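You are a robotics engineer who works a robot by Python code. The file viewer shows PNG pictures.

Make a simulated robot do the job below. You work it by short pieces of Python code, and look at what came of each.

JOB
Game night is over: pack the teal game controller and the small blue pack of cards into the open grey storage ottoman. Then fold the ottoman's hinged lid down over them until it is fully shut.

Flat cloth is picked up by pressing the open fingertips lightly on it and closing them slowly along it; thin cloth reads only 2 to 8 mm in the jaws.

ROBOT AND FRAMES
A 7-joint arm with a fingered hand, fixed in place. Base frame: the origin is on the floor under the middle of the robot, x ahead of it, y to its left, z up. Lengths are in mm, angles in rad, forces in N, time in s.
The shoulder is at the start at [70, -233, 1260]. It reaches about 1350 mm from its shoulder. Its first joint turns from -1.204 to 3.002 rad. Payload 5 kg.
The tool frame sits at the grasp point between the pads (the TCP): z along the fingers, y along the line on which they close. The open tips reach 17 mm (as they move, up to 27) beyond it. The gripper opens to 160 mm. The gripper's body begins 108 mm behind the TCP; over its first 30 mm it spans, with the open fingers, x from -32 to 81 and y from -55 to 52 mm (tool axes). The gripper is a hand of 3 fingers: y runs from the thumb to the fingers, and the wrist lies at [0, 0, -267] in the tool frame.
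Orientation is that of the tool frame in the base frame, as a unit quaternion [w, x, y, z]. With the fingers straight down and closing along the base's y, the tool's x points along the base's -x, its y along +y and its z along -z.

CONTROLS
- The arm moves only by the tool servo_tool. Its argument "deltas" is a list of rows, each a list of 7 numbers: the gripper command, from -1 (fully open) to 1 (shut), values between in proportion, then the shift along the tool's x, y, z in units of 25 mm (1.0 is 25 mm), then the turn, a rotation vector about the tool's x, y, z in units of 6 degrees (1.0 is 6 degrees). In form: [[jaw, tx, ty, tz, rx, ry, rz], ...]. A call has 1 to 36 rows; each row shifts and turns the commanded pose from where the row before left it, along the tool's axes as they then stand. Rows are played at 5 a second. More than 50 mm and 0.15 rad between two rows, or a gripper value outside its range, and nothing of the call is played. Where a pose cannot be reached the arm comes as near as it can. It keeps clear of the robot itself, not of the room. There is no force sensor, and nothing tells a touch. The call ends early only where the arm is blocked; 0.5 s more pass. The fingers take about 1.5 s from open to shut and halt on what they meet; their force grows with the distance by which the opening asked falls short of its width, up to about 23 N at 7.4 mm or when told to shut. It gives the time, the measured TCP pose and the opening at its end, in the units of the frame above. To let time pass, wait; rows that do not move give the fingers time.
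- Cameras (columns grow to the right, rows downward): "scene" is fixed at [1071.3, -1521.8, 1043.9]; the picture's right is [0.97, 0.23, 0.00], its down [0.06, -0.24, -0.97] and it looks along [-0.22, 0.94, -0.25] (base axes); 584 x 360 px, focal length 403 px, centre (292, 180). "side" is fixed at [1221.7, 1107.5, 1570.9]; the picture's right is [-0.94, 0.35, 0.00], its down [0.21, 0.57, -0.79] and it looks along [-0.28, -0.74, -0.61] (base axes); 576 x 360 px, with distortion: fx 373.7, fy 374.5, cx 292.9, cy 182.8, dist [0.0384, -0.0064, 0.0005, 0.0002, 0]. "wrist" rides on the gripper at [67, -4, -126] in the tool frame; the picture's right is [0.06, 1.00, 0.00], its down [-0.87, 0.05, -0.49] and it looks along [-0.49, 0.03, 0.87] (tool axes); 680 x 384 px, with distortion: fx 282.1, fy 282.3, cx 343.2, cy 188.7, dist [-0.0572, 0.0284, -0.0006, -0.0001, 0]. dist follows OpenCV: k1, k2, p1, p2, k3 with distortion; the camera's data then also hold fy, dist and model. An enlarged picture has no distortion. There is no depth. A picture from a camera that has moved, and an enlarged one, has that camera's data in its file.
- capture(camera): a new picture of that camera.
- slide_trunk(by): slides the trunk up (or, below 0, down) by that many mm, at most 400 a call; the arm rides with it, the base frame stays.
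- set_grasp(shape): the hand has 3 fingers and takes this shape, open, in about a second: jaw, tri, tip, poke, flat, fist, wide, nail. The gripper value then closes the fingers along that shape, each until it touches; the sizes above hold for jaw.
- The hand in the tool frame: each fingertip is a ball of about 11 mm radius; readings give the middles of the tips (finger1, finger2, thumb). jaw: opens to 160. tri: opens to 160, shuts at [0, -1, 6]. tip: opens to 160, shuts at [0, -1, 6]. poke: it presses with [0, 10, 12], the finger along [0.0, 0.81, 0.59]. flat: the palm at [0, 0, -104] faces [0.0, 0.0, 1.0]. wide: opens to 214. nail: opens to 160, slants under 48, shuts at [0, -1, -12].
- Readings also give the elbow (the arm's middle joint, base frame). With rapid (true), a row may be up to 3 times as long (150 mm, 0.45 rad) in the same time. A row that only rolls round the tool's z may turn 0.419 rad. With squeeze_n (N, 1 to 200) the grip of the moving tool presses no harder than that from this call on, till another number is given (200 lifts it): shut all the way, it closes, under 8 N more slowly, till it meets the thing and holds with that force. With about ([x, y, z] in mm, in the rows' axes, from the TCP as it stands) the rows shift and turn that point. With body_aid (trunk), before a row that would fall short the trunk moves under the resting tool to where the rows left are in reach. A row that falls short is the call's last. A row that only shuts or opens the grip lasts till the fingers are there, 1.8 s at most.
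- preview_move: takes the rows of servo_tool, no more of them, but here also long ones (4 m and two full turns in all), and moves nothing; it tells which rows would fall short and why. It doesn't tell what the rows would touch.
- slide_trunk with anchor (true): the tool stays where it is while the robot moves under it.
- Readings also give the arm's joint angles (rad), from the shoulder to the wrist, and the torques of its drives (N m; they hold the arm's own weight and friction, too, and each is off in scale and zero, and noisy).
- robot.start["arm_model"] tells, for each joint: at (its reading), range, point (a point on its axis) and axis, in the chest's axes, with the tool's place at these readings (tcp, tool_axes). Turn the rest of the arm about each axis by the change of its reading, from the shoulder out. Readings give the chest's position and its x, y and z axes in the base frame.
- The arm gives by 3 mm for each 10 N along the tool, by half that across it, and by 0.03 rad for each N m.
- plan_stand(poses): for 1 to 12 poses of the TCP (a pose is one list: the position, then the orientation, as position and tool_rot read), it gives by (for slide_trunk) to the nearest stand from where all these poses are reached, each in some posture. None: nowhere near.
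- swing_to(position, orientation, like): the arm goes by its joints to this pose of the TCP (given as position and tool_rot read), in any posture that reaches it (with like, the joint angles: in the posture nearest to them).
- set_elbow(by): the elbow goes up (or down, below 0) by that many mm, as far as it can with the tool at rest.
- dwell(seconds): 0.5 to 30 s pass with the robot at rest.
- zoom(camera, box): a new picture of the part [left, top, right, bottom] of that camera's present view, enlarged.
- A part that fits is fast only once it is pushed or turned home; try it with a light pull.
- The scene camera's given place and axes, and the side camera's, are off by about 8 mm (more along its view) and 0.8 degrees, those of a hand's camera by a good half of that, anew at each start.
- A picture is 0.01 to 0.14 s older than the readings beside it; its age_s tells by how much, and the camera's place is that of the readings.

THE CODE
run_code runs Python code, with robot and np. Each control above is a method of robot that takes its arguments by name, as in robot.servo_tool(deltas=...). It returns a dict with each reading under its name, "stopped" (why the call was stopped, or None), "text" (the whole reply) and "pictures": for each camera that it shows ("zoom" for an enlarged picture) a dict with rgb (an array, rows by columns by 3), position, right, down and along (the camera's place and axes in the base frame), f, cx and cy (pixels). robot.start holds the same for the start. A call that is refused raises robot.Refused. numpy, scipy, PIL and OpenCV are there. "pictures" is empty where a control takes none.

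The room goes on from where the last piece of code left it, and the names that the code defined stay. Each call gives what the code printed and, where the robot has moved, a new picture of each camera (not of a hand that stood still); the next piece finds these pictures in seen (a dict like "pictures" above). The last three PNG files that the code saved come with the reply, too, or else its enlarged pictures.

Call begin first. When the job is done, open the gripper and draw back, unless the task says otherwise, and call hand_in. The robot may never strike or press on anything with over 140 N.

Request:
begin()

```text
The code runs in /workdir/runs/start0.
time_s: 0.0
position: [675.5, 155.7, 1080.3]
tool_rot: [-0.001, 0.001, 1.0, 0.0]
finger_gap: 160.1
shape: jaw
fingertips: [[15.2, 90.2, 6.9], [-14.1, 89.4, 7.4], [-0.5, -91.1, 4.4]]
joint angles: [2.033, 0.113, -1.772, 1.728, -1.353, 0.428, 1.616]
joint torques: [40.02, 5.49, 10.76, -3.74, 0.28, -0.03, -0.18]
elbow: [573.3, -260.7, 1504.9]
trunk travel left (down, up): [-650.0, 290.0]
chest position: [7.0, -1.1, 1259.9]
chest axes: [[1.0, -0.0004, -0.0047], [0.0004, 1.0, 0.0014], [0.0047, -0.0014, 1.0]]
at 0 s; pictures: scene, wrist, side
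```

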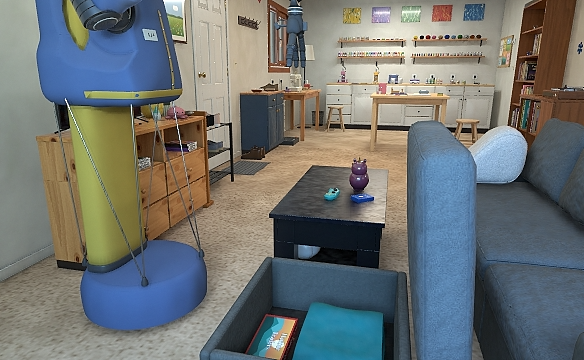

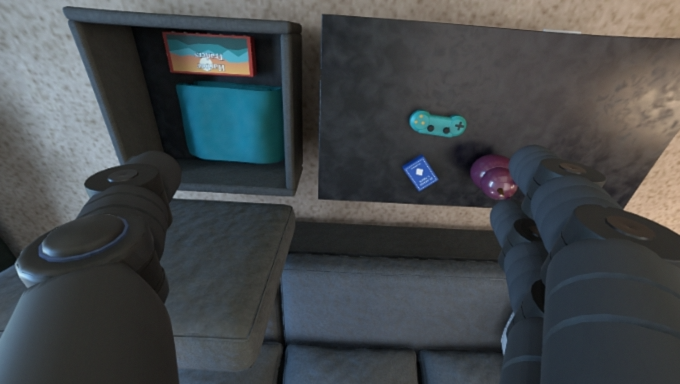

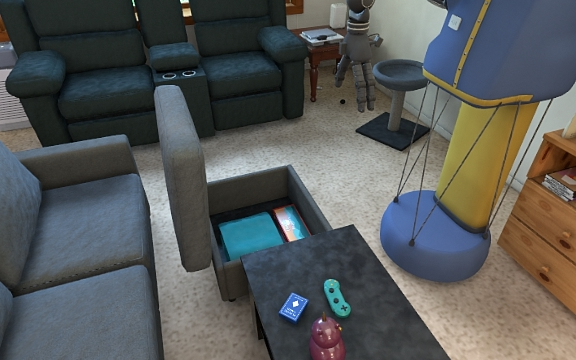

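```python
import numpy as np, json
from PIL import Image
print(robot.start.keys())
print(robot.start['arm_model'])
for k,v in robot.start['pictures'].items():
    print(k,{a:b for a,b in v.items() if a!='rgb'})
r=robot.zoom(camera='wrist',box=[380,80,540,220]); Image.fromarray(r['pictures']['zoom']['rgb']).save('a.png'); z1=r['pictures']['zoom']
r=robot.zoom(camera='side',box=[140,70,400,360]); Image.fromarray(r['pictures']['zoom']['rgb']).save('b.png'); z2=r['pictures']['zoom']
r=robot.zoom(camera='scene',box=[190,110,500,360]); Image.fromarray(r['pictures']['zoom']['rgb']).save('c.png'); z3=r['pictures']['zoom']
for z in (z1,z2,z3): print({a:b for a,b in z.items() if a!='rgb'}, z['rgb'].shape)
```

```text
dict_keys(['stopped', 'text', 'time_s', 'position', 'tool_rot', 'finger_gap', 'shape', 'fingertips', 'joint angles', 'joint torques', 'elbow', 'trunk travel left (down, up)', 'chest position', 'chest axes', 'pictures', 'arm_model'])
{'at': [2.03313, 0.11327, -1.77116, 1.7284, -1.35333, 0.42691, 1.61635], 'range': [[-1.15192, 2.96706], [-0.40143, 2.56563], [-2.56563, 2.56563], [0.03491, 2.51327], [-1.46608, 1.46608], [-2.00713, 2.00713], [-3.00197, 3.00197]], 'point': [[64.0, -143.5, 1.1], [64.0, -231.4, 1.2], [213.5, -250.3, 76.6], [569.3, -257.8, 247.7], [623.4, 159.1, 179.7], [663.1, 160.6, 94.2], [663.6, 160.5, 39.2]], 'axis': [[0.0, -1.0, 0.0014], [0.4503, -0.0013, -0.8929], [0.8871, -0.1124, 0.4476], [-0.4212, 0.199, 0.8848], [0.9057, 0.0418, 0.4218], [-0.045, 0.999, -0.0023], [0.0086, -0.0019, -1.0]], 'slides': [False, False, False, False, False, False, False], 'tcp': [665.4, 160.1, -172.5], 'tool_axes': [[-1.0, 0.0004, -0.0086], [0.0004, 1.0, -0.0019], [0.0086, -0.0019, -1.0]]}
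scene {'position': array([ 1071.3, -1521.8,  1043.9]), 'right': array([0.9741, 0.2263, 0.    ]), 'down': array([ 0.0568, -0.2444, -0.968 ]), 'along': array([-0.219 ,  0.9429, -0.2509]), 'f': 403.0, 'cx': 292.0, 'cy': 180.0, 'age_s': 0.098}
wrist {'position': array([ 608.3,  152.9, 1207.1]), 'right': array([-6.190e-02,  9.981e-01, -3.000e-04]), 'down': array([0.8691, 0.054 , 0.4917]), 'along': array([ 0.4907,  0.0302, -0.8708]), 'f': 282.1, 'cx': 343.2, 'cy': 188.7, 'fy': 282.3, 'dist': array([-0.0572,  0.0284, -0.0006, -0.0001,  0.    ]), 'model': 'radial', 'age_s': 0.096}
side {'position': array([1221.7, 1107.5, 1570.9]), 'right': array([-0.9363,  0.3511,  0.    ]), 'down': array([ 0.2148,  0.5727, -0.7911]), 'along': array([-0.2778, -0.7407, -0.6117]), 'f': 373.7, 'cx': 292.9, 'cy': 182.8, 'fy': 374.5, 'dist': array([ 0.0384, -0.0064,  0.0005,  0.0002,  0.    ]), 'model': 'radial', 'age_s': 0.114}
{'position': array([ 608.3,  152.9, 1207.1]), 'right': array([-6.190e-02,  9.981e-01, -3.000e-04]), 'down': array([0.8691, 0.054 , 0.4917]), 'along': array([ 0.4907,  0.0302, -0.8708]), 'f': 757.1, 'cx': 19.5, 'cy': 298.7, 'age_s': 0.096} (385, 680, 3)
{'position': array([1221.7, 1107.5, 1570.9]), 'right': array([-0.9363,  0.3511,  0.    ]), 'down': array([ 0.2148,  0.5727, -0.7911]), 'along': array([-0.2778, -0.7407, -0.6117]), 'f': 465.8, 'cx': 316.1, 'cy': 139.8, 'age_s': 0.114} (358, 576, 3)
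{'position': array([ 1071.3, -1521.8,  1043.9]), 'right': array([0.9741, 0.2263, 0.    ]), 'down': array([ 0.0568, -0.2444, -0.968 ]), 'along': array([-0.219 ,  0.9429, -0.2509]), 'f': 580.3, 'cx': 215.7, 'cy': 100.8, 'age_s': 0.098} (360, 584, 3)
at 0 s; pictures: a.png, b.png, c.png
```

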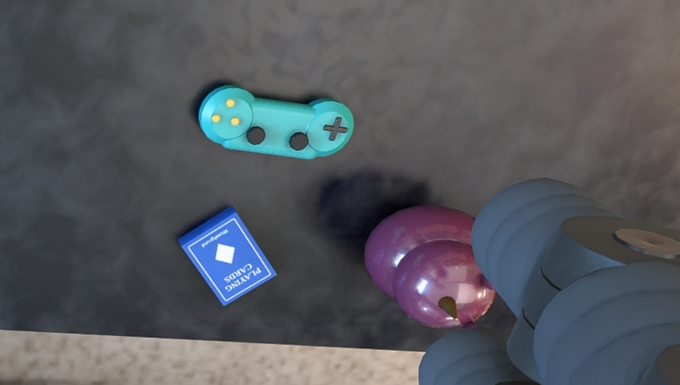

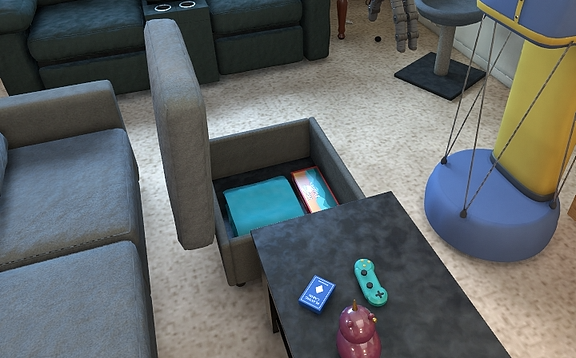

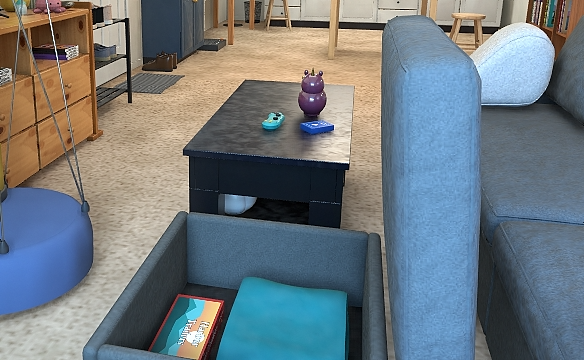

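```python
import cv2
from scipy.spatial.transform import Rotation as Rot
from PIL import ImageDraw
np.set_printoptions(precision=3,suppress=True)
def ray(c,u,v):
    fx=c['f']; fy=c.get('fy',fx)
    if 'dist' in c and c['dist'] is not None:
        K=np.array([[fx,0,c['cx']],[0,fy,c['cy']],[0,0,1.]])
        x,y=cv2.undistortPoints(np.array([[[u,v]]],float),K,np.array(c['dist'],float))[0,0]
    else: x,y=(u-c['cx'])/fx,(v-c['cy'])/fy
    d=x*np.array(c['right'])+y*np.array(c['down'])+np.array(c['along'])
    return np.array(c['position'],float),d/np.linalg.norm(d)
def onz(c,u,v,z):
    o,d=ray(c,u,v); return o+d*(z-o[2])/d[2]
def onax(c,u,v,ax,val):
    o,d=ray(c,u,v); return o+d*(val-o[ax])/d[ax]
def tri(*obs):
    A=np.zeros((3,3));b=np.zeros(3);rs=[]
    for c,u,v in obs:
        o,d=ray(c,u,v);M=np.eye(3)-np.outer(d,d);A+=M;b+=M@o;rs.append((o,M))
    p=np.linalg.solve(A,b)
    return p,np.array([np.linalg.norm(M@(p-o)) for o,M in rs])
def proj(c,p):
    q=np.array(p,float)-c['position']; x=q@c['right'];y=q@c['down'];z=q@c['along']
    x/=z;y/=z
    if 'dist' in c:
        k1,k2,p1,p2,k3=c['dist'];r2=x*x+y*y;f=1+k1*r2+k2*r2*r2+k3*r2**3
        x,y=x*f+2*p1*x*y+p2*(r2+2*x*x),y*f+p1*(r2+2*y*y)+2*p2*x*y
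    return np.array([c['f']*x+c['cx'],c.get('fy',c['f'])*y+c['cy']])
def zoom(cam,box,name=None,scale=1):
    z=robot.zoom(camera=cam,box=box)['pictures']['zoom']
    if name:
        im=Image.fromarray(z['rgb'])
        if scale!=1: im=im.resize((im.width*scale,im.height*scale),Image.LANCZOS)
        im.save(name)
    return z
S0=robot.start['pictures']
zs1=zoom('side',[265,265,385,340],'a.png')
zc1=zoom('scene',[305,150,395,215],'b.png')
zw1=zoom('wrist',[40,0,340,220],'c.png')
```

```text
at 0 s; pictures: a.png, b.png, c.png
```

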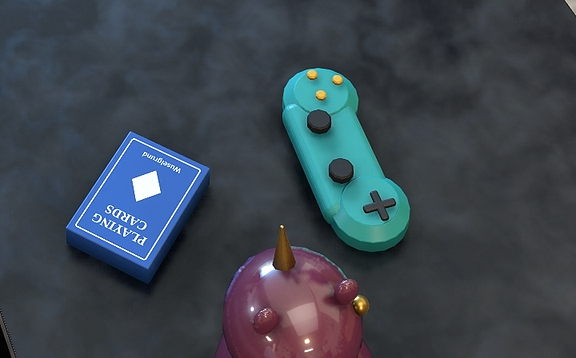

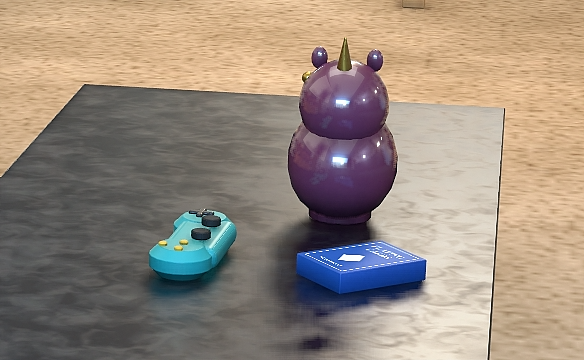

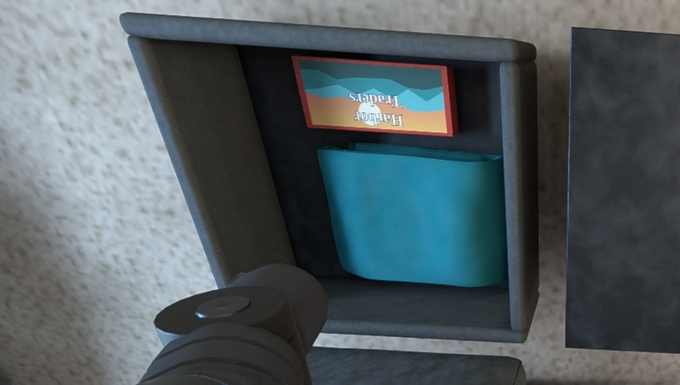

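```python
W=S0['wrist'];SD=S0['side'];SC=S0['scene']
print('card diamond',tri((z1,225,254),(zs1,146,186),(zc1,351,258)))
print('card diamond w/side',tri((z1,225,254),(zs1,146,186)))
print('card diamond scene/side',tri((zc1,351,258),(zs1,146,186)))
print('dpad',tri((z1,335,129),(zs1,380,206),(zc1,202,213)))
print('stick1',tri((z1,255,136),(zs1,319,120),(zc1,201,232)))
print('stick2',tri((z1,299,142),(zs1,341,168),(zc1,211,219)))
print('btn',tri((z1,235,122),(zs1,321,94),(zc1,183,242)))
print('horn',tri((z1,456,318),(zs1,282,225),(zc1,346,38)))
print('table corner near',tri((zw1,572,28),(z2,393,192),(z3,183,150)))
print('table corner far',tri((zw1,565,347),(z2,251,230),(z3,349,164)))
print('ott corner -y near',tri((zw1,122,15),(z2,312,118),(z3,86,348)))
print('ott corner +y near',tri((zw1,530,45),(z3,181,212)))
print('ott corner +y far',tri((zw1,523,338),(z3,376,235),(z2,229,242)))
print('game corners', tri((zw1,447,65),(z3,178,295)), tri((zw1,452,135),(z3,222,301)), tri((zw1,293,57),(z2,316,166)), tri((zw1,308,127),(z2,292,172)))
```

```text
card diamond (array([958.483, 400.71 , 467.898]), array([ 3.791, 10.441, 12.426]))
card diamond w/side (array([951.28 , 399.386, 469.078]), array([4.097, 4.097]))
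card diamond scene/side (array([959.921, 404.323, 470.075]), array([11.12, 11.12]))
dpad (array([814.179, 479.882, 478.375]), array([ 6.28,  9.45, 13.59]))
stick1 (array([824.186, 401.968, 482.18 ]), array([ 6.052,  9.123, 12.644]))
stick2 (array([827.48 , 445.489, 483.027]), array([ 5.718,  9.145, 12.895]))
btn (array([811.766, 379.992, 478.906]), array([ 5.246,  8.965, 11.886]))
horn (array([934.056, 562.122, 633.873]), array([ 6.401, 10.026, 14.713]))
table corner near (array([576.89 , 110.271, 446.942]), array([ 8.092, 11.308, 11.173]))
table corner far (array([1078.444,  104.592,  445.086]), array([ 3.021, 12.309, 11.244]))
ott corner -y near (array([ 597.142, -622.538,  286.585]), array([5.944, 5.148, 3.153]))
ott corner +y near (array([600.925,  23.116, 279.651]), array([3.925, 3.925]))
ott corner +y far (array([1153.554,   -3.81 ,  288.714]), array([ 4.776, 19.122, 22.589]))
game corners (array([ 644.022, -163.667,  120.91 ]), array([4.621, 4.621])) (array([ 771.607, -166.578,  122.787]), array([2.439, 2.439])) (array([ 640.233, -458.152,  126.161]), array([5.603, 5.603])) (array([ 763.964, -451.864,  135.035]), array([8.738, 8.738]))
at 0 s; pictures: none, as the robot has not moved
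```

```python
def q2R(q): return Rot.from_quat([q[1],q[2],q[3],q[0]]).as_matrix()
def R2q(R):
    q=Rot.from_matrix(R).as_quat(); return [float(q[3]),float(q[0]),float(q[1]),float(q[2])]
state={'r':robot.start,'jaw':-1.0}
def cur():
    r=state['r']; return np.array(r['position'],float),q2R(r['tool_rot'])
def show(r):
    print('t',r.get('time_s'),'pos',r['position'],'q',r['tool_rot'],'gap',r['finger_gap'],'stopped',r['stopped'])
    print('  joints',r['joint angles'],'tq',r['joint torques'],'elbow',r['elbow'],'trunk',r['trunk travel left (down, up)'])
def upd(r,pr=True):
    state['r']=r
    if pr: show(r)
    return r
def rows_path(poses,jaw,p0=None,R0=None):
    if p0 is None: p0,R0=cur()
    rows=[]
    for p,R in poses:
        t=R0.T@(np.array(p)-p0)/25.; w=Rot.from_matrix(R0.T@R).as_rotvec()/np.radians(6)
        rows.append([float(jaw)]+[float(x) for x in t]+[float(x) for x in w]); p0,R0=np.array(p,float),R
    return rows
def interp(p0,R0,p,R,step=30,ang=0.1):
    p=np.array(p,float); w=Rot.from_matrix(R0.T@R).as_rotvec()
    n=max(1,int(np.ceil(max(np.linalg.norm(p-p0)/step,np.linalg.norm(w)/ang))))
    return [(p0+(p-p0)*i/n,R0@Rot.from_rotvec(w*i/n).as_matrix()) for i in range(1,n+1)]
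def play(poses,jaw=None,pr=True,**kw):
    if jaw is None: jaw=state['jaw']
    state['jaw']=jaw
    rows=rows_path(poses,jaw)
    for i in range(0,len(rows),36):
        r=robot.servo_tool(deltas=rows[i:i+36],**kw); upd(r,False)
        if r['stopped']: print('STOPPED',r['text']); break
    if pr: show(r)
    return r
def go(p,R=None,jaw=None,step=30,ang=0.1,pr=True,**kw):
    p0,R0=cur()
    if R is None: R=R0
    return play(interp(p0,R0,p,R,step,ang),jaw,pr,**kw)
def prev(wps):
    rows=rows_path(wps,state['jaw']); r=robot.preview_move(deltas=rows); print(r['text']); return r
def Rdown(yaw_deg):
    # tool y at base angle 90+yaw
    return Rot.from_euler('z',yaw_deg,degrees=True).as_matrix()@np.diag([-1.,1,-1])
def grip(j,n=1,**kw):
    state['jaw']=j
    return upd(robot.servo_tool(deltas=[[j,0,0,0,0,0,0]]*n,**kw))
def cap(cam,name=None):
    c=robot.capture(camera=cam)['pictures'][cam]
    if name: Image.fromarray(c['rgb']).save(name)
    return c
r=prev([([720,400,850],Rdown(0))])
print(r.keys())
r=prev([([820,400,850],Rdown(0)),([820,420,470],Rdown(0))])
print(robot.plan_stand(poses=[[820,420,465]+R2q(Rdown(90)),[950,400,465]+R2q(Rdown(30)),[850,-250,200]+R2q(Rdown(0))])['text'])
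```

```text
every row is in reach
fingertips at the last pose, as now bent (base frame): [[704.0, 492.0, 844.0], [734.0, 492.0, 844.0], [719.0, 310.0, 846.0]]
dict_keys(['stopped', 'text', 'every row is in reach', 'fingertips at the last pose, as now bent (base frame)', 'pictures'])
would fall short: row 1, 2 (row 1: joint 2, 5 at its end (1 is at the shoulder); short by 33.0 mm and 0.0 rad; no clear posture reaches the last pose from here; with body_aid the robot looks for a place from which the rows are in reach)
fingertips at the last pose, as now bent (base frame): [[805.0, 513.0, 465.0], [835.0, 513.0, 465.0], [820.0, 331.0, 467.0]]
by: None
at 0 s; pictures: scene, wrist, side
```

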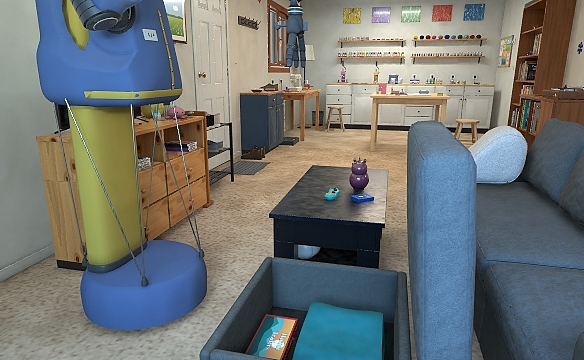

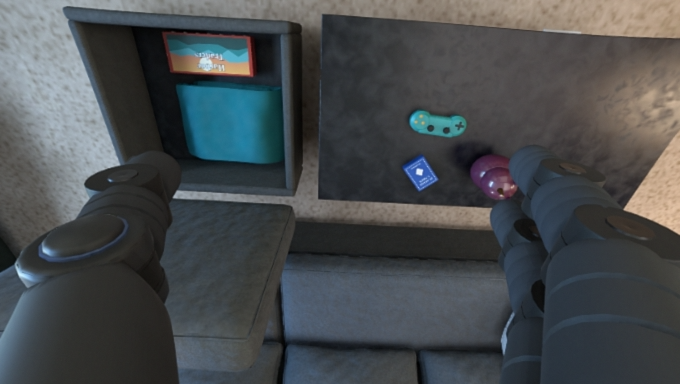

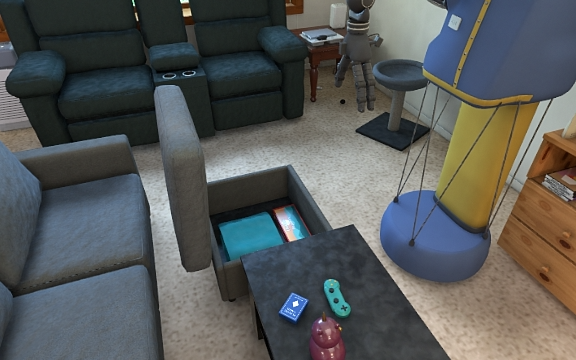

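```python
from scipy.optimize import least_squares
AM=robot.start['arm_model']
q_at=np.array(AM['at']);PT=np.array(AM['point']);AX=np.array(AM['axis']);AX/=np.linalg.norm(AX,axis=1)[:,None];RG=np.array(AM['range'])
TCP0=np.array(AM['tcp']);TA=np.array(AM['tool_axes']).T
U,_,Vt=np.linalg.svd(TA);TA=U@Vt
CH0=np.array(robot.start['chest position']);CA0=np.array(robot.start['chest axes']).T
def rodr(a,t):
    K=np.array([[0,-a[2],a[1]],[a[2],0,-a[0]],[-a[1],a[0],0]]);return np.eye(3)+np.sin(t)*K+(1-np.cos(t))*K@K
def fk(q,chz=1260.,full=False):
    R=np.eye(3);t=np.zeros(3);pts=[]
    for i in range(7):
        pts.append(R@PT[i]+t)
        Ri=rodr(AX[i],q[i]-q_at[i]); ti=PT[i]-Ri@PT[i]
        t=R@ti+t;R=R@Ri
    ch=np.array([CH0[0],CH0[1],chz])
    p=ch+CA0@(R@TCP0+t);Rt=CA0@R@TA
    if full: return p,Rt,np.array([ch+CA0@x for x in pts])
    return p,Rt
print(fk(q_at,full=True))
def ik(p,R,chz,q0=None,margin=0.05):
    if q0 is None: q0=q_at
    lo=RG[:,0]+margin;hi=RG[:,1]-margin
    q0=np.clip(q0,lo+1e-3,hi-1e-3)
    def f(q):
        pp,RR=fk(q,chz); return np.r_[pp-p,300*Rot.from_matrix(RR@R.T).as_rotvec(),0.5*(q-q0)]
    s=least_squares(f,q0,bounds=(lo,hi),max_nfev=60)
    return s.x,np.linalg.norm(s.fun[:6])
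def Rlean(yaw,lean,dirdeg):
    d=np.radians(dirdeg); ax=np.array([np.sin(d),-np.cos(d),0])
    return Rot.from_rotvec(ax*np.radians(lean)).as_matrix()@Rdown(yaw)
print(Rlean(0,20,0)[:,2])
for name,p,yaws in (('ctrl',[820,425,462],(-95,85)),('cards',[955,400,460],(30,-60,120,-150))):
  for yaw in yaws:
    for lean in (0,10,20,30):
        out=[]
        for chz in (1000,900,800,700,620):
            q,e=ik(np.array(p,float),Rlean(yaw,lean,35),chz); out.append(round(e,1))
        print(name,yaw,lean,out)
```

```text
(array([ 671.653,  158.975, 1084.597]), array([[-1.   ,  0.001,  0.004],
       [ 0.001,  1.   , -0.001],
       [-0.004, -0.001, -1.   ]]), array([[  70.948, -144.627, 1260.598],
       [  70.913, -232.527, 1260.575],
       [ 220.76 , -251.593, 1335.246],
       [ 577.361, -259.475, 1504.663],
       [ 631.308,  157.499, 1436.993],
       [ 670.607,  159.103, 1351.308],
       [ 670.848,  159.08 , 1296.306]]))
[ 0.342  0.    -0.94 ]
ctrl -95 0 [np.float64(48.0), np.float64(42.2), np.float64(40.2), np.float64(42.2), np.float64(46.7)]
ctrl -95 10 [np.float64(12.1), np.float64(7.1), np.float64(5.4), np.float64(7.2), np.float64(11.3)]
ctrl -95 20 [np.float64(0.0), np.float64(0.0), np.float64(0.0), np.float64(3.8), np.float64(8.4)]
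ctrl -95 30 [np.float64(0.0), np.float64(0.0), np.float64(0.0), np.float64(4.5), np.float64(15.2)]
ctrl 85 0 [np.float64(48.0), np.float64(42.2), np.float64(40.2), np.float64(42.2), np.float64(46.8)]
ctrl 85 10 [np.float64(12.1), np.float64(7.1), np.float64(5.4), np.float64(7.2), np.float64(11.3)]
ctrl 85 20 [np.float64(0.0), np.float64(0.0), np.float64(0.0), np.float64(0.0), np.float64(0.0)]
ctrl 85 30 [np.float64(0.0), np.float64(0.0), np.float64(0.0), np.float64(0.0), np.float64(0.0)]
cards 30 0 [np.float64(87.7), np.float64(80.2), np.float64(77.3), np.float64(79.2), np.float64(83.8)]
cards 30 10 [np.float64(48.4), np.float64(42.2), np.float64(39.4), np.float64(41.2), np.float64(45.9)]
cards 30 20 [np.float64(9.9), np.float64(4.4), np.float64(1.8), np.float64(3.6), np.float64(8.3)]
cards 30 30 [np.float64(0.0), np.float64(0.0), np.float64(0.0), np.float64(0.0), np.float64(0.0)]
cards -60 0 [np.float64(87.7), np.float64(80.2), np.float64(77.3), np.float64(79.2), np.float64(83.8)]
cards -60 10 [np.float64(48.4), np.float64(42.2), np.float64(39.3), np.float64(41.2), np.float64(45.9)]
cards -60 20 [np.float64(9.8), np.float64(4.4), np.float64(1.8), np.float64(3.6), np.float64(8.3)]
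cards -60 30 [np.float64(0.0), np.float64(0.0), np.float64(0.0), np.float64(0.0), np.float64(0.0)]
cards 120 0 [np.float64(87.7), np.float64(80.2), np.float64(77.3), np.float64(79.2), np.float64(83.8)]
cards 120 10 [np.float64(48.4), np.float64(42.2), np.float64(39.3), np.float64(41.2), np.float64(45.9)]
cards 120 20 [np.float64(9.9), np.float64(4.4), np.float64(1.8), np.float64(3.6), np.float64(8.3)]
cards 120 30 [np.float64(0.0), np.float64(0.0), np.float64(0.0), np.float64(0.0), np.float64(0.0)]
cards -150 0 [np.float64(88.4), np.float64(94.2), np.float64(110.8), np.float64(131.2), np.float64(149.6)]
cards -150 10 [np.float64(48.5), np.float64(52.6), np.float64(72.4), np.float64(95.0), np.float64(111.6)]
cards -150 20 [np.float64(9.8), np.float64(11.2), np.float64(34.6), np.float64(64.1), np.float64(82.6)]
cards -150 30 [np.float64(0.0), np.float64(0.0), np.float64(0.0), np.float64(30.3), np.float64(55.7)]
at 0 s; pictures: none, as the robot has not moved
```

```python
for sh in ('tip','tri','nail','jaw'):
    r=robot.set_grasp(shape=sh); upd(r,False); print(sh,'open',r['finger_gap'],r['fingertips'])
    for j in (0.0,0.3):
        state['jaw']=j; r=robot.servo_tool(deltas=[[j,0,0,0,0,0,0]]); upd(r,False); print('   ',j,r['finger_gap'],r['fingertips'],r['position'])
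    if sh in('tip','jaw','nail'): zoom('scene',[255,0,345,90],sh+'.png')
state['jaw']=-1
```

```text
tip open 160.1 [[15.2, 90.2, 6.9], [-14.1, 89.4, 7.4], [-0.5, -91.1, 4.4]]
    0.0 79.0 [[15.9, 50.0, 6.0], [-14.5, 49.8, 5.4], [0.5, -52.5, 5.2]] [675.4, 158.0, 1082.0]
    0.3 56.0 [[15.6, 38.7, 5.9], [-14.7, 39.5, 5.9], [-0.1, -39.7, 5.6]] [675.5, 157.9, 1081.9]
tri open 158.6 [[15.2, 89.1, 7.3], [-14.3, 89.1, 6.9], [0.7, -89.4, 6.1]]
    0.0 79.0 [[14.9, 49.7, 6.2], [-15.5, 49.7, 5.6], [-0.7, -51.0, 5.0]] [675.5, 157.9, 1081.9]
    0.3 53.8 [[14.8, 36.3, 5.7], [-14.6, 36.6, 6.1], [-0.8, -37.4, 4.1]] [675.5, 157.9, 1081.9]
nail open 159.3 [[15.6, 89.0, 7.0], [-15.5, 89.4, 7.0], [-0.3, -90.8, 5.0]]
    0.0 79.7 [[16.0, 48.9, 5.9], [-15.1, 49.1, 6.3], [0.0, -53.1, 4.8]] [675.5, 157.9, 1081.9]
    0.3 55.6 [[15.0, 37.9, -5.7], [-15.3, 37.6, -6.3], [-0.1, -39.0, -7.5]] [675.5, 157.9, 1081.9]
jaw open 149.1 [[15.6, 89.0, 5.3], [-15.3, 88.9, 5.6], [-0.1, -88.1, 6.0]]
    0.0 77.5 [[15.3, 48.5, 5.8], [-14.9, 49.4, 5.6], [0.2, -50.6, 5.0]] [675.5, 157.9, 1081.9]
    0.3 55.9 [[15.2, 38.3, 6.2], [-15.6, 37.8, 5.6], [-0.3, -40.1, 5.3]] [675.5, 157.9, 1081.9]
at 19 s; pictures: scene, wrist, side, tip.png, nail.png, jaw.png
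```

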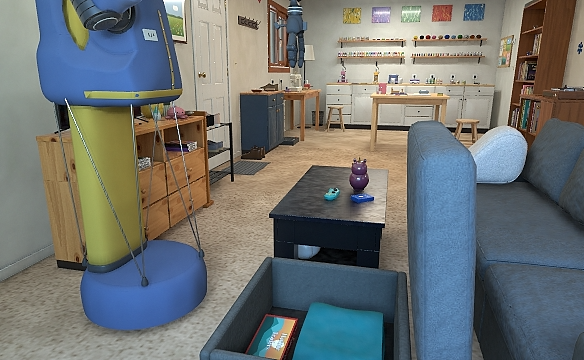

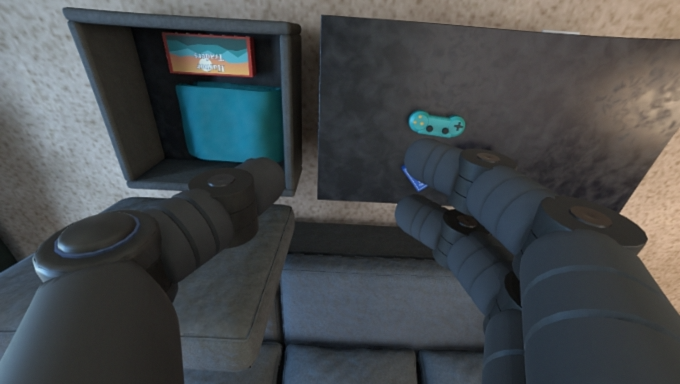

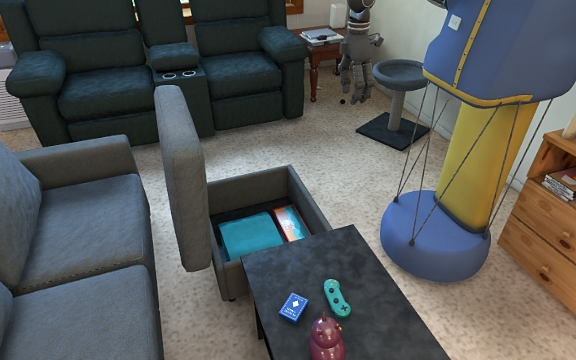

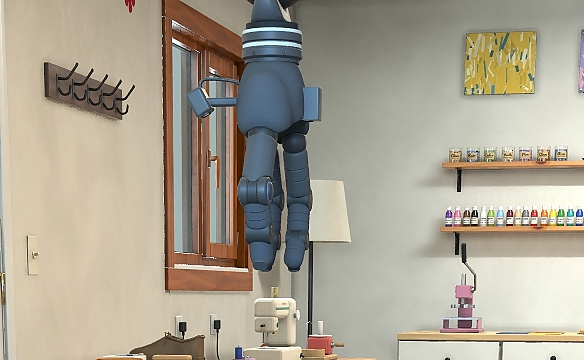

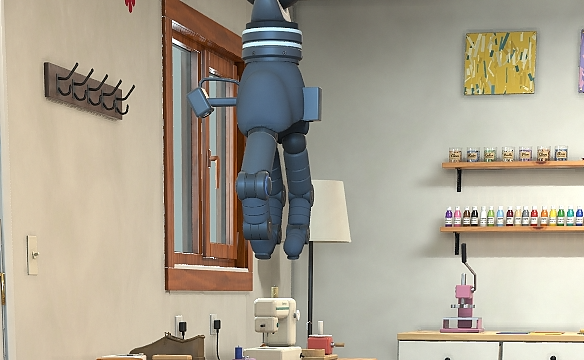

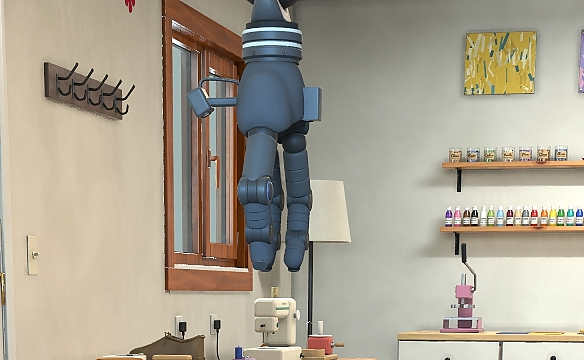

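```python
grip(-1)
r=go([720,-280,1000],Rlean(0,5,0),step=40)
w2=cap('wrist')
zw2=zoom('wrist',[190,0,490,230],'a.png',2)
zs2=zoom('side',[130,70,290,310],'b.png',2)
zc2=zoom('scene',[370,110,500,360],'c.png',2)
```

```text
t 20.1 pos [675.5, 157.9, 1081.9] q [-0.001, 0.001, 1.0, 0.0] gap 159.4 stopped None
  joints [2.033, 0.112, -1.768, 1.728, -1.354, 0.429, 1.618] tq [40.23, 5.9, 9.56, -4.27, 0.18, -0.07, -0.23] elbow [575.4, -258.1, 1503.2] trunk [-650.0, 290.0]
t 23.0 pos [720.8, -280.7, 998.5] q [0.044, -0.001, 0.999, 0.001] gap 159.0 stopped None
  joints [2.14, 0.785, -2.142, 2.005, -1.234, 0.209, 1.155] tq [34.64, -13.03, 10.26, -2.58, 0.25, -0.26, -0.29] elbow [435.4, -607.5, 1467.0] trunk [-650.0, 290.0]
at 23 s; pictures: scene, wrist, side, a.png, b.png, c.png
```

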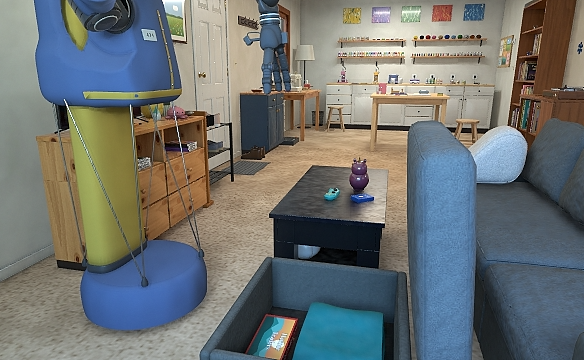

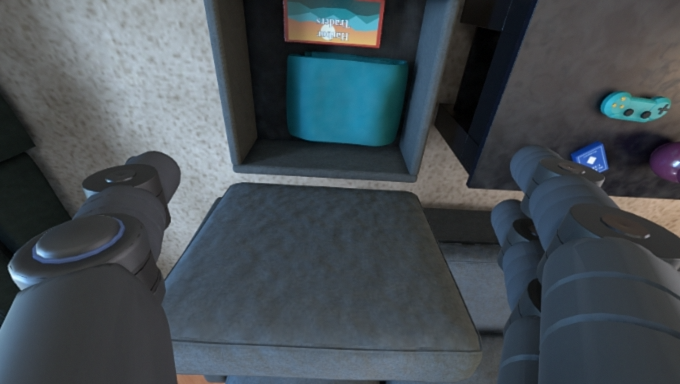

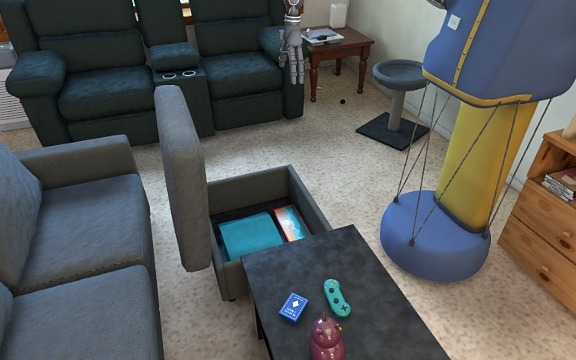

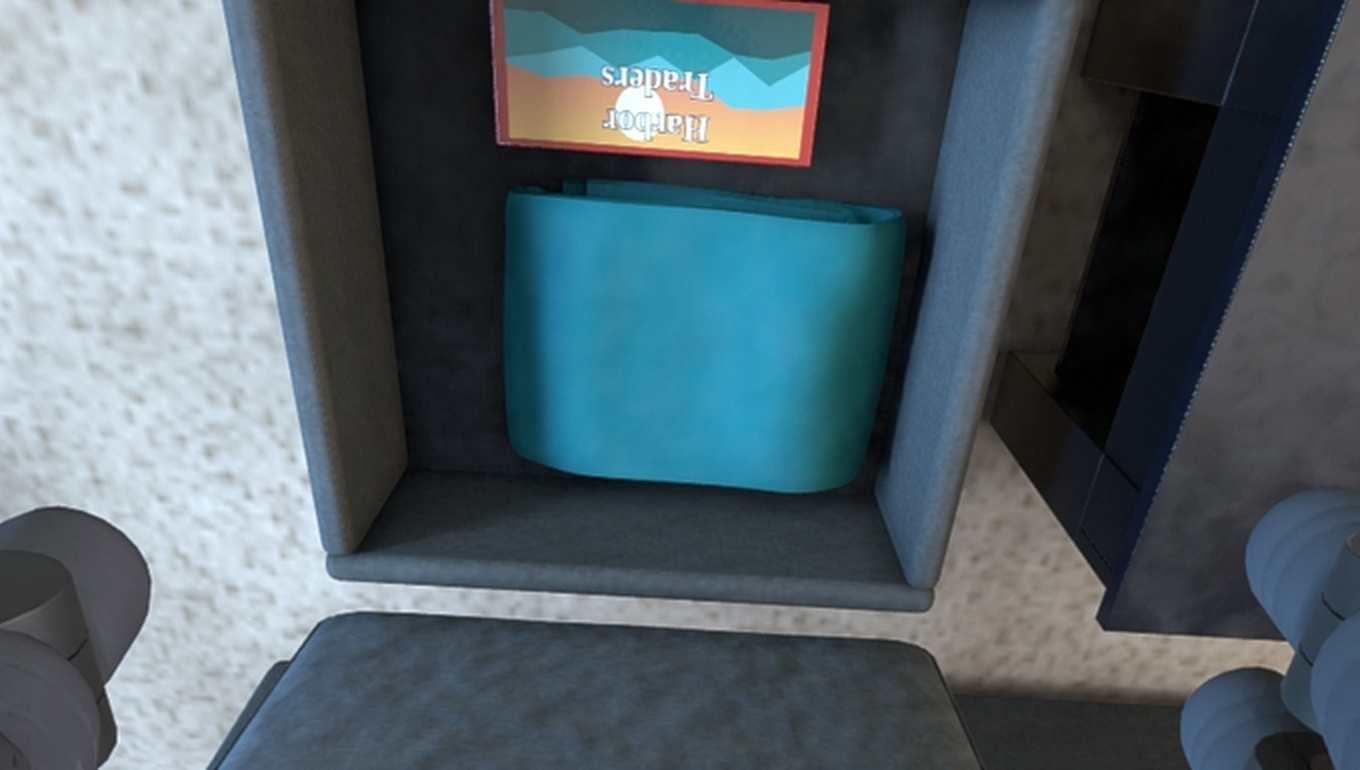

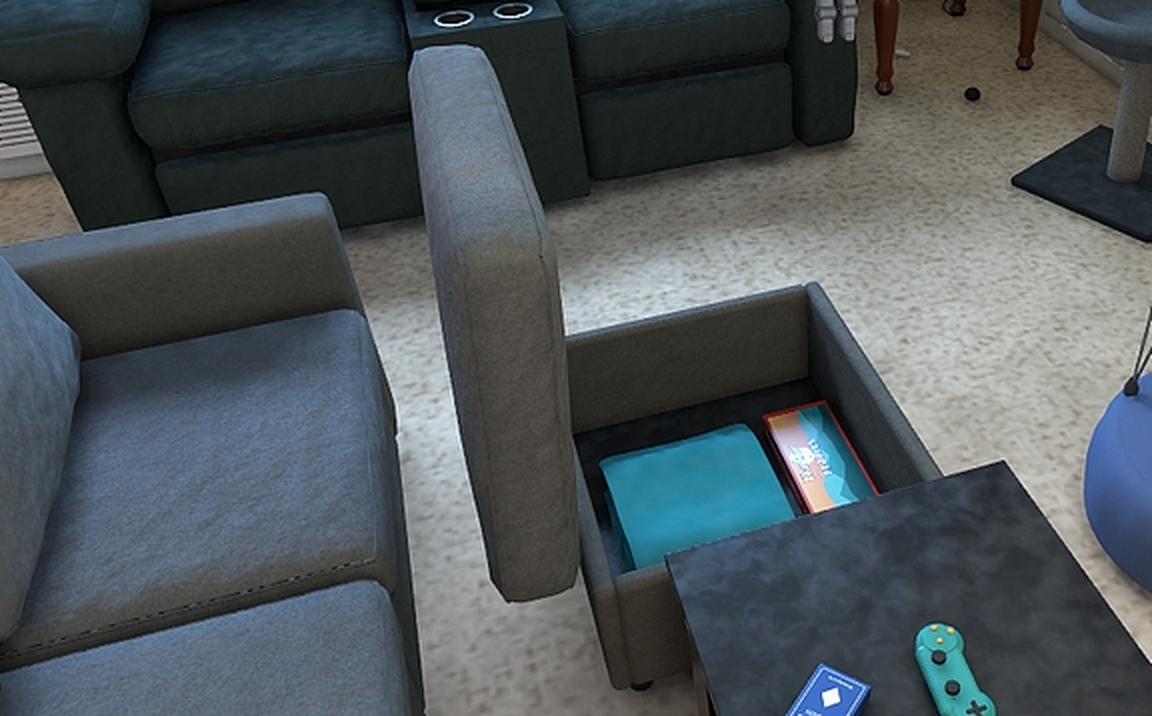

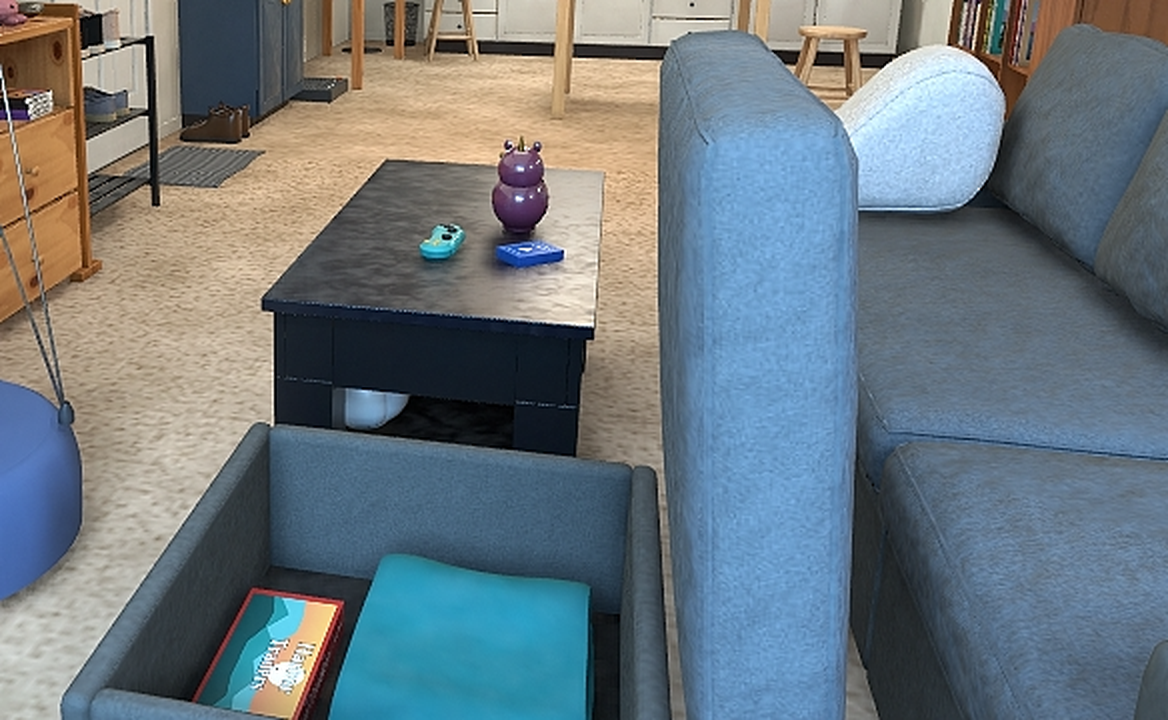

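```python
def h(c,u,v): return (c,(u-0.5)/2,(v-0.5)/2)
print('game',tri(h(zw2,497,145),(zw1,308,127),h(zs2,765,416)))
print('game',tri(h(zw2,811,165),(zw1,452,135),h(zc2,344,601)))
print('game',tri(h(zw2,829,4),(zw1,447,65),h(zc2,253,589)))
print('blanket',tri(h(zw2,508,192),(zw1,318,150),h(zs2,752,427)))
print('blanket',tri(h(zw2,880,222),h(zc2,388,556)))
print('blanket',tri(h(zw2,515,455),h(zs2,600,463)))
print('floor corner',tri(h(zw2,408,467),(zw1,297,266)))
print('floor corner',tri(h(zw2,875,492),h(zc2,619,614)))
print('rim far +y',tri(h(zw2,928,604),(zw1,520,338),h(zc2,648,468),h(zs2,598,590)))
print('table corner',tri(h(zw2,1104,629),(zw1,565,347),h(zs2,665,555)))
print('table corner wrist only',tri(h(zw2,1104,629),(zw1,565,347)))
print('lid top +y underside seam',tri((w2,478,351),h(zs2,541,228),h(zc2,672,42)))
print('lid top -y underside seam',tri((w2,165,340),h(zs2,480,48),h(zc2,706,143)))
print('lid bot +y underside seam',tri(h(zw2,930,652),h(zs2,574,580),(W,291,207)))
print('lid top -y back',tri(h(zs2,416,52),h(zc2,840,135)))
print('lid top +y back',tri(h(zs2,458,255),h(zc2,757,36)))
```

```text
game (array([ 765.722, -463.591,  121.961]), array([ 4.75 ,  6.885, 11.225]))
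game (array([ 771.336, -164.48 ,  123.69 ]), array([5.111, 3.269, 7.54 ]))
game (array([ 642.029, -163.846,  122.492]), array([5.286, 2.577, 7.85 ]))
blanket (array([ 804.924, -451.616,  120.701]), array([ 8.591, 13.062, 20.431]))
blanket (array([816.82 , -90.518, 152.193]), array([9.271, 9.271]))
blanket (array([1087.421, -462.072,  106.434]), array([8.272, 8.272]))
floor corner (array([1118.443, -598.679,   83.58 ]), array([10.235, 10.235]))
floor corner (array([1141.28 ,  -23.402,   64.393]), array([6.232, 6.232]))
rim far +y (array([1161.143,   -4.284,  286.907]), array([ 4.975,  4.919, 10.973,  6.505]))
table corner (array([1073.136,  104.351,  447.272]), array([0.903, 4.891, 5.574]))
table corner wrist only (array([1073.807,  102.174,  450.524]), array([1.997, 1.997]))
lid top +y underside seam (array([1148.707,  -18.797,  879.601]), array([ 8.443, 11.931, 13.12 ]))
lid top -y underside seam (array([1152.893, -575.979,  869.708]), array([ 7.403, 14.808, 12.535]))
lid bot +y underside seam (array([1188.567,   -1.413,  329.551]), array([1.066, 5.798, 5.079]))
lid top -y back (array([1241.845, -618.078,  874.972]), array([7.465, 7.465]))
lid top +y back (array([1248.326,  -13.944,  882.102]), array([12.507, 12.507]))
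at 23 s; pictures: none, as the robot has not moved
```

```python
for yaw in (88,-92):
  for dird in (88,75,60):
    for lean in (15,20,25,30):
        out=[]
        for chz in (1000,900,800):
            q,e=ik(np.array([820,425,462.]),Rlean(yaw,lean,dird),chz,margin=0.02); out.append(round(float(e),1))
        print(yaw,dird,lean,out,q)
for lean in (18,22,26,30):
    for chz in (900,850,800,750):
        q,e=ik(np.array([955,400,462.]),Rlean(35,lean,35),chz,margin=0.02); print(lean,chz,round(e,1),q)
```

```text
88 88 15 [0.0, 0.0, 0.0] [ 1.821 -0.315 -2.053  1.007 -0.91   0.524 -0.035]
88 88 20 [0.1, 0.0, 0.0] [ 1.83  -0.256 -2.068  1.098 -0.774  0.494  0.038]
88 88 25 [0.0, 0.0, 0.0] [ 1.859 -0.216 -2.133  1.181 -0.587  0.481  0.138]
88 88 30 [0.0, 0.0, 0.0] [ 1.783 -0.138 -2.013  1.217 -0.631  0.387  0.049]
88 75 15 [0.0, 0.0, 0.0] [ 1.923 -0.345 -2.219  1.103 -0.692  0.55   0.158]
88 75 20 [0.0, 0.0, 0.0] [ 1.82  -0.241 -2.017  1.145 -0.827  0.364  0.02 ]
88 75 25 [0.0, 0.1, 0.0] [ 1.874 -0.212 -2.121  1.243 -0.61   0.35   0.143]
88 75 30 [0.0, 0.0, 0.0] [ 1.835 -0.148 -2.069  1.3   -0.578  0.257  0.112]
88 60 15 [0.0, 0.0, 0.0] [ 1.826 -0.308 -2.013  1.08  -0.955  0.348 -0.018]
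88 60 20 [0.0, 0.0, 0.0] [ 1.826 -0.249 -2.001  1.182 -0.868  0.255  0.028]
88 60 25 [0.0, 0.0, 0.0] [ 1.825 -0.198 -2.003  1.269 -0.778  0.168  0.061]
88 60 30 [0.0, 0.0, 0.0] [ 1.881 -0.183 -2.105  1.356 -0.595  0.125  0.157]
-92 88 15 [0.0, 0.0, 0.0] [ 1.631 -0.29  -1.671  0.884 -1.267  0.208  2.82 ]
-92 88 20 [0.0, 0.0, 0.0] [ 1.595 -0.219 -1.615  0.977 -1.21   0.159  2.836]
-92 88 25 [0.0, 0.0, 0.0] [ 1.554 -0.157 -1.567  1.055 -1.153  0.119  2.839]
-92 88 30 [0.0, 0.0, 0.0] [ 1.511 -0.102 -1.523  1.121 -1.095  0.088  2.83 ]
-92 75 15 [0.0, 0.0, 0.0] [ 1.635 -0.273 -1.671  0.948 -1.248  0.137  2.861]
-92 75 20 [0.0, 0.0, 0.0] [ 1.586 -0.202 -1.597  1.046 -1.204  0.046  2.867]
-92 75 25 [0.0, 0.0, 0.0] [ 1.558 -0.139 -1.577  1.14  -1.125  0.005  2.883]
-92 75 30 [0.0, 0.0, 0.0] [ 1.517 -0.083 -1.542  1.216 -1.059 -0.048  2.874]
-92 60 15 [0.0, 0.0, 0.0] [ 1.638 -0.273 -1.671  0.989 -1.251  0.06   2.891]
-92 60 20 [0.0, 0.0, 0.0] [ 1.594 -0.205 -1.609  1.097 -1.205 -0.048  2.906]
-92 60 25 [0.0, 0.0, 0.0] [ 1.561 -0.145 -1.581  1.194 -1.139 -0.127  2.917]
-92 60 30 [0.0, 0.0, 0.0] [ 1.527 -0.091 -1.561  1.279 -1.067 -0.199  2.913]
18 900 7.0 [ 1.33  -0.381 -1.121  0.468 -1.206 -0.605 -0.029]
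18 850 5.3 [ 1.539 -0.381 -1.664  0.547 -1.192 -0.046  0.321]
18 800 4.4 [ 1.631 -0.381 -1.759  0.587 -1.195  0.087  0.403]
18 750 4.7 [ 1.716 -0.381 -1.824  0.617 -1.194  0.198  0.462]
22 900 0.0 [ 1.549 -0.349 -1.898  0.681 -1.005  0.057  0.499]
22 850 0.0 [ 1.623 -0.338 -1.907  0.729 -1.026  0.105  0.547]
22 800 0.0 [ 1.727 -0.34  -1.996  0.782 -0.992  0.224  0.645]
22 750 0.0 [ 1.789 -0.338 -1.987  0.792 -1.018  0.272  0.656]
26 900 0.0 [ 1.654 -0.327 -2.139  0.862 -0.786  0.141  0.755]
26 850 0.0 [ 1.634 -0.282 -1.915  0.857 -0.949  0.029  0.611]
26 800 0.0 [ 1.72  -0.282 -1.952  0.892 -0.948  0.105  0.673]
26 750 0.0 [ 1.798 -0.284 -1.975  0.911 -0.95   0.177  0.715]
30 900 0.0 [ 1.681 -0.299 -2.18   0.959 -0.694  0.071  0.826]
30 850 0.0 [ 1.66  -0.245 -1.968  0.964 -0.852 -0.018  0.689]
30 800 0.0 [ 1.722 -0.238 -1.948  0.987 -0.886  0.017  0.711]
30 750 0.0 [ 1.855 -0.262 -2.08   1.028 -0.803  0.158  0.846]
at 23 s; pictures: none, as the robot has not moved
```

```python
Rc=Rlean(88,17,80)
prev([([740,200,1080],Rc)])
r=go([740,200,1080],Rc,step=40)
r=upd(robot.slide_trunk(by=-380))
w3=cap('wrist')
```

```text
every row is in reach
fingertips at the last pose, as now bent (base frame): [[648.0, 192.0, 1065.0], [649.0, 221.0, 1074.0], [831.0, 199.0, 1080.0]]
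t 26.6 pos [742.5, 200.9, 1076.7] q [0.119, -0.687, 0.712, 0.083] gap 159.0 stopped None
  joints [2.093, 0.173, -1.943, 1.709, -0.913, 0.405, 0.12] tq [41.25, 4.93, 10.18, -5.14, 1.16, -0.14, -0.2] elbow [562.3, -295.2, 1529.3] trunk [-650.0, 290.0]
t 31.7 pos [741.1, 201.3, 698.9] q [0.122, -0.686, 0.713, 0.084] gap 159.0 stopped None
  joints [2.094, 0.173, -1.944, 1.709, -0.908, 0.407, 0.124] tq [40.43, 4.15, 9.63, -4.3, 1.16, -0.21, -0.25] elbow [559.4, -295.2, 1149.5] trunk [-270.0, 670.0]
at 32 s; pictures: scene, wrist, side
```

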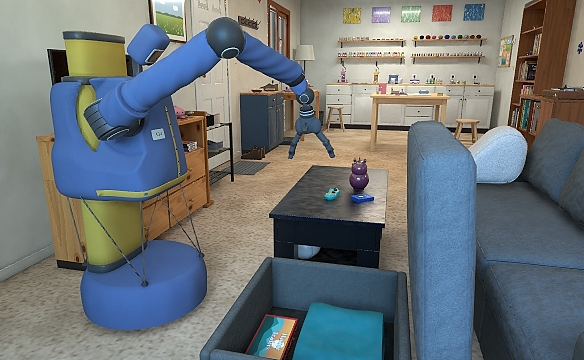

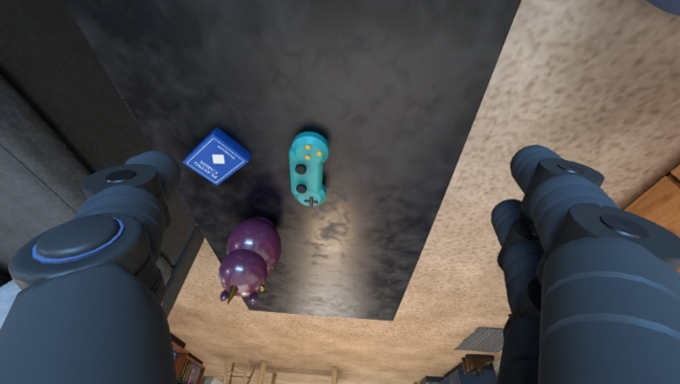

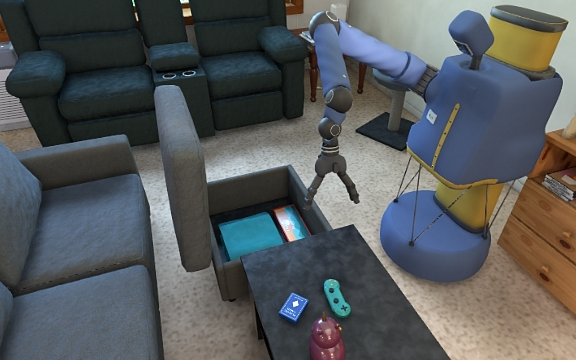

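```python
za=zoom('wrist',[170,110,360,220],'a.png',2)
r=go([815,385,590],Rc,step=30)
zb=zoom('wrist',[90,20,430,212],'b.png',2)
```

```text
t 34.3 pos [815.3, 383.9, 584.2] q [0.116, -0.687, 0.712, 0.088] gap 159.0 stopped None
  joints [1.909, -0.199, -2.026, 1.206, -0.864, 0.463, 0.038] tq [44.05, 9.04, 8.69, -4.84, 1.29, -0.02, -0.29] elbow [589.7, -86.0, 1045.8] trunk [-270.0, 670.0]
at 34 s; pictures: scene, wrist, side, a.png, b.png
```

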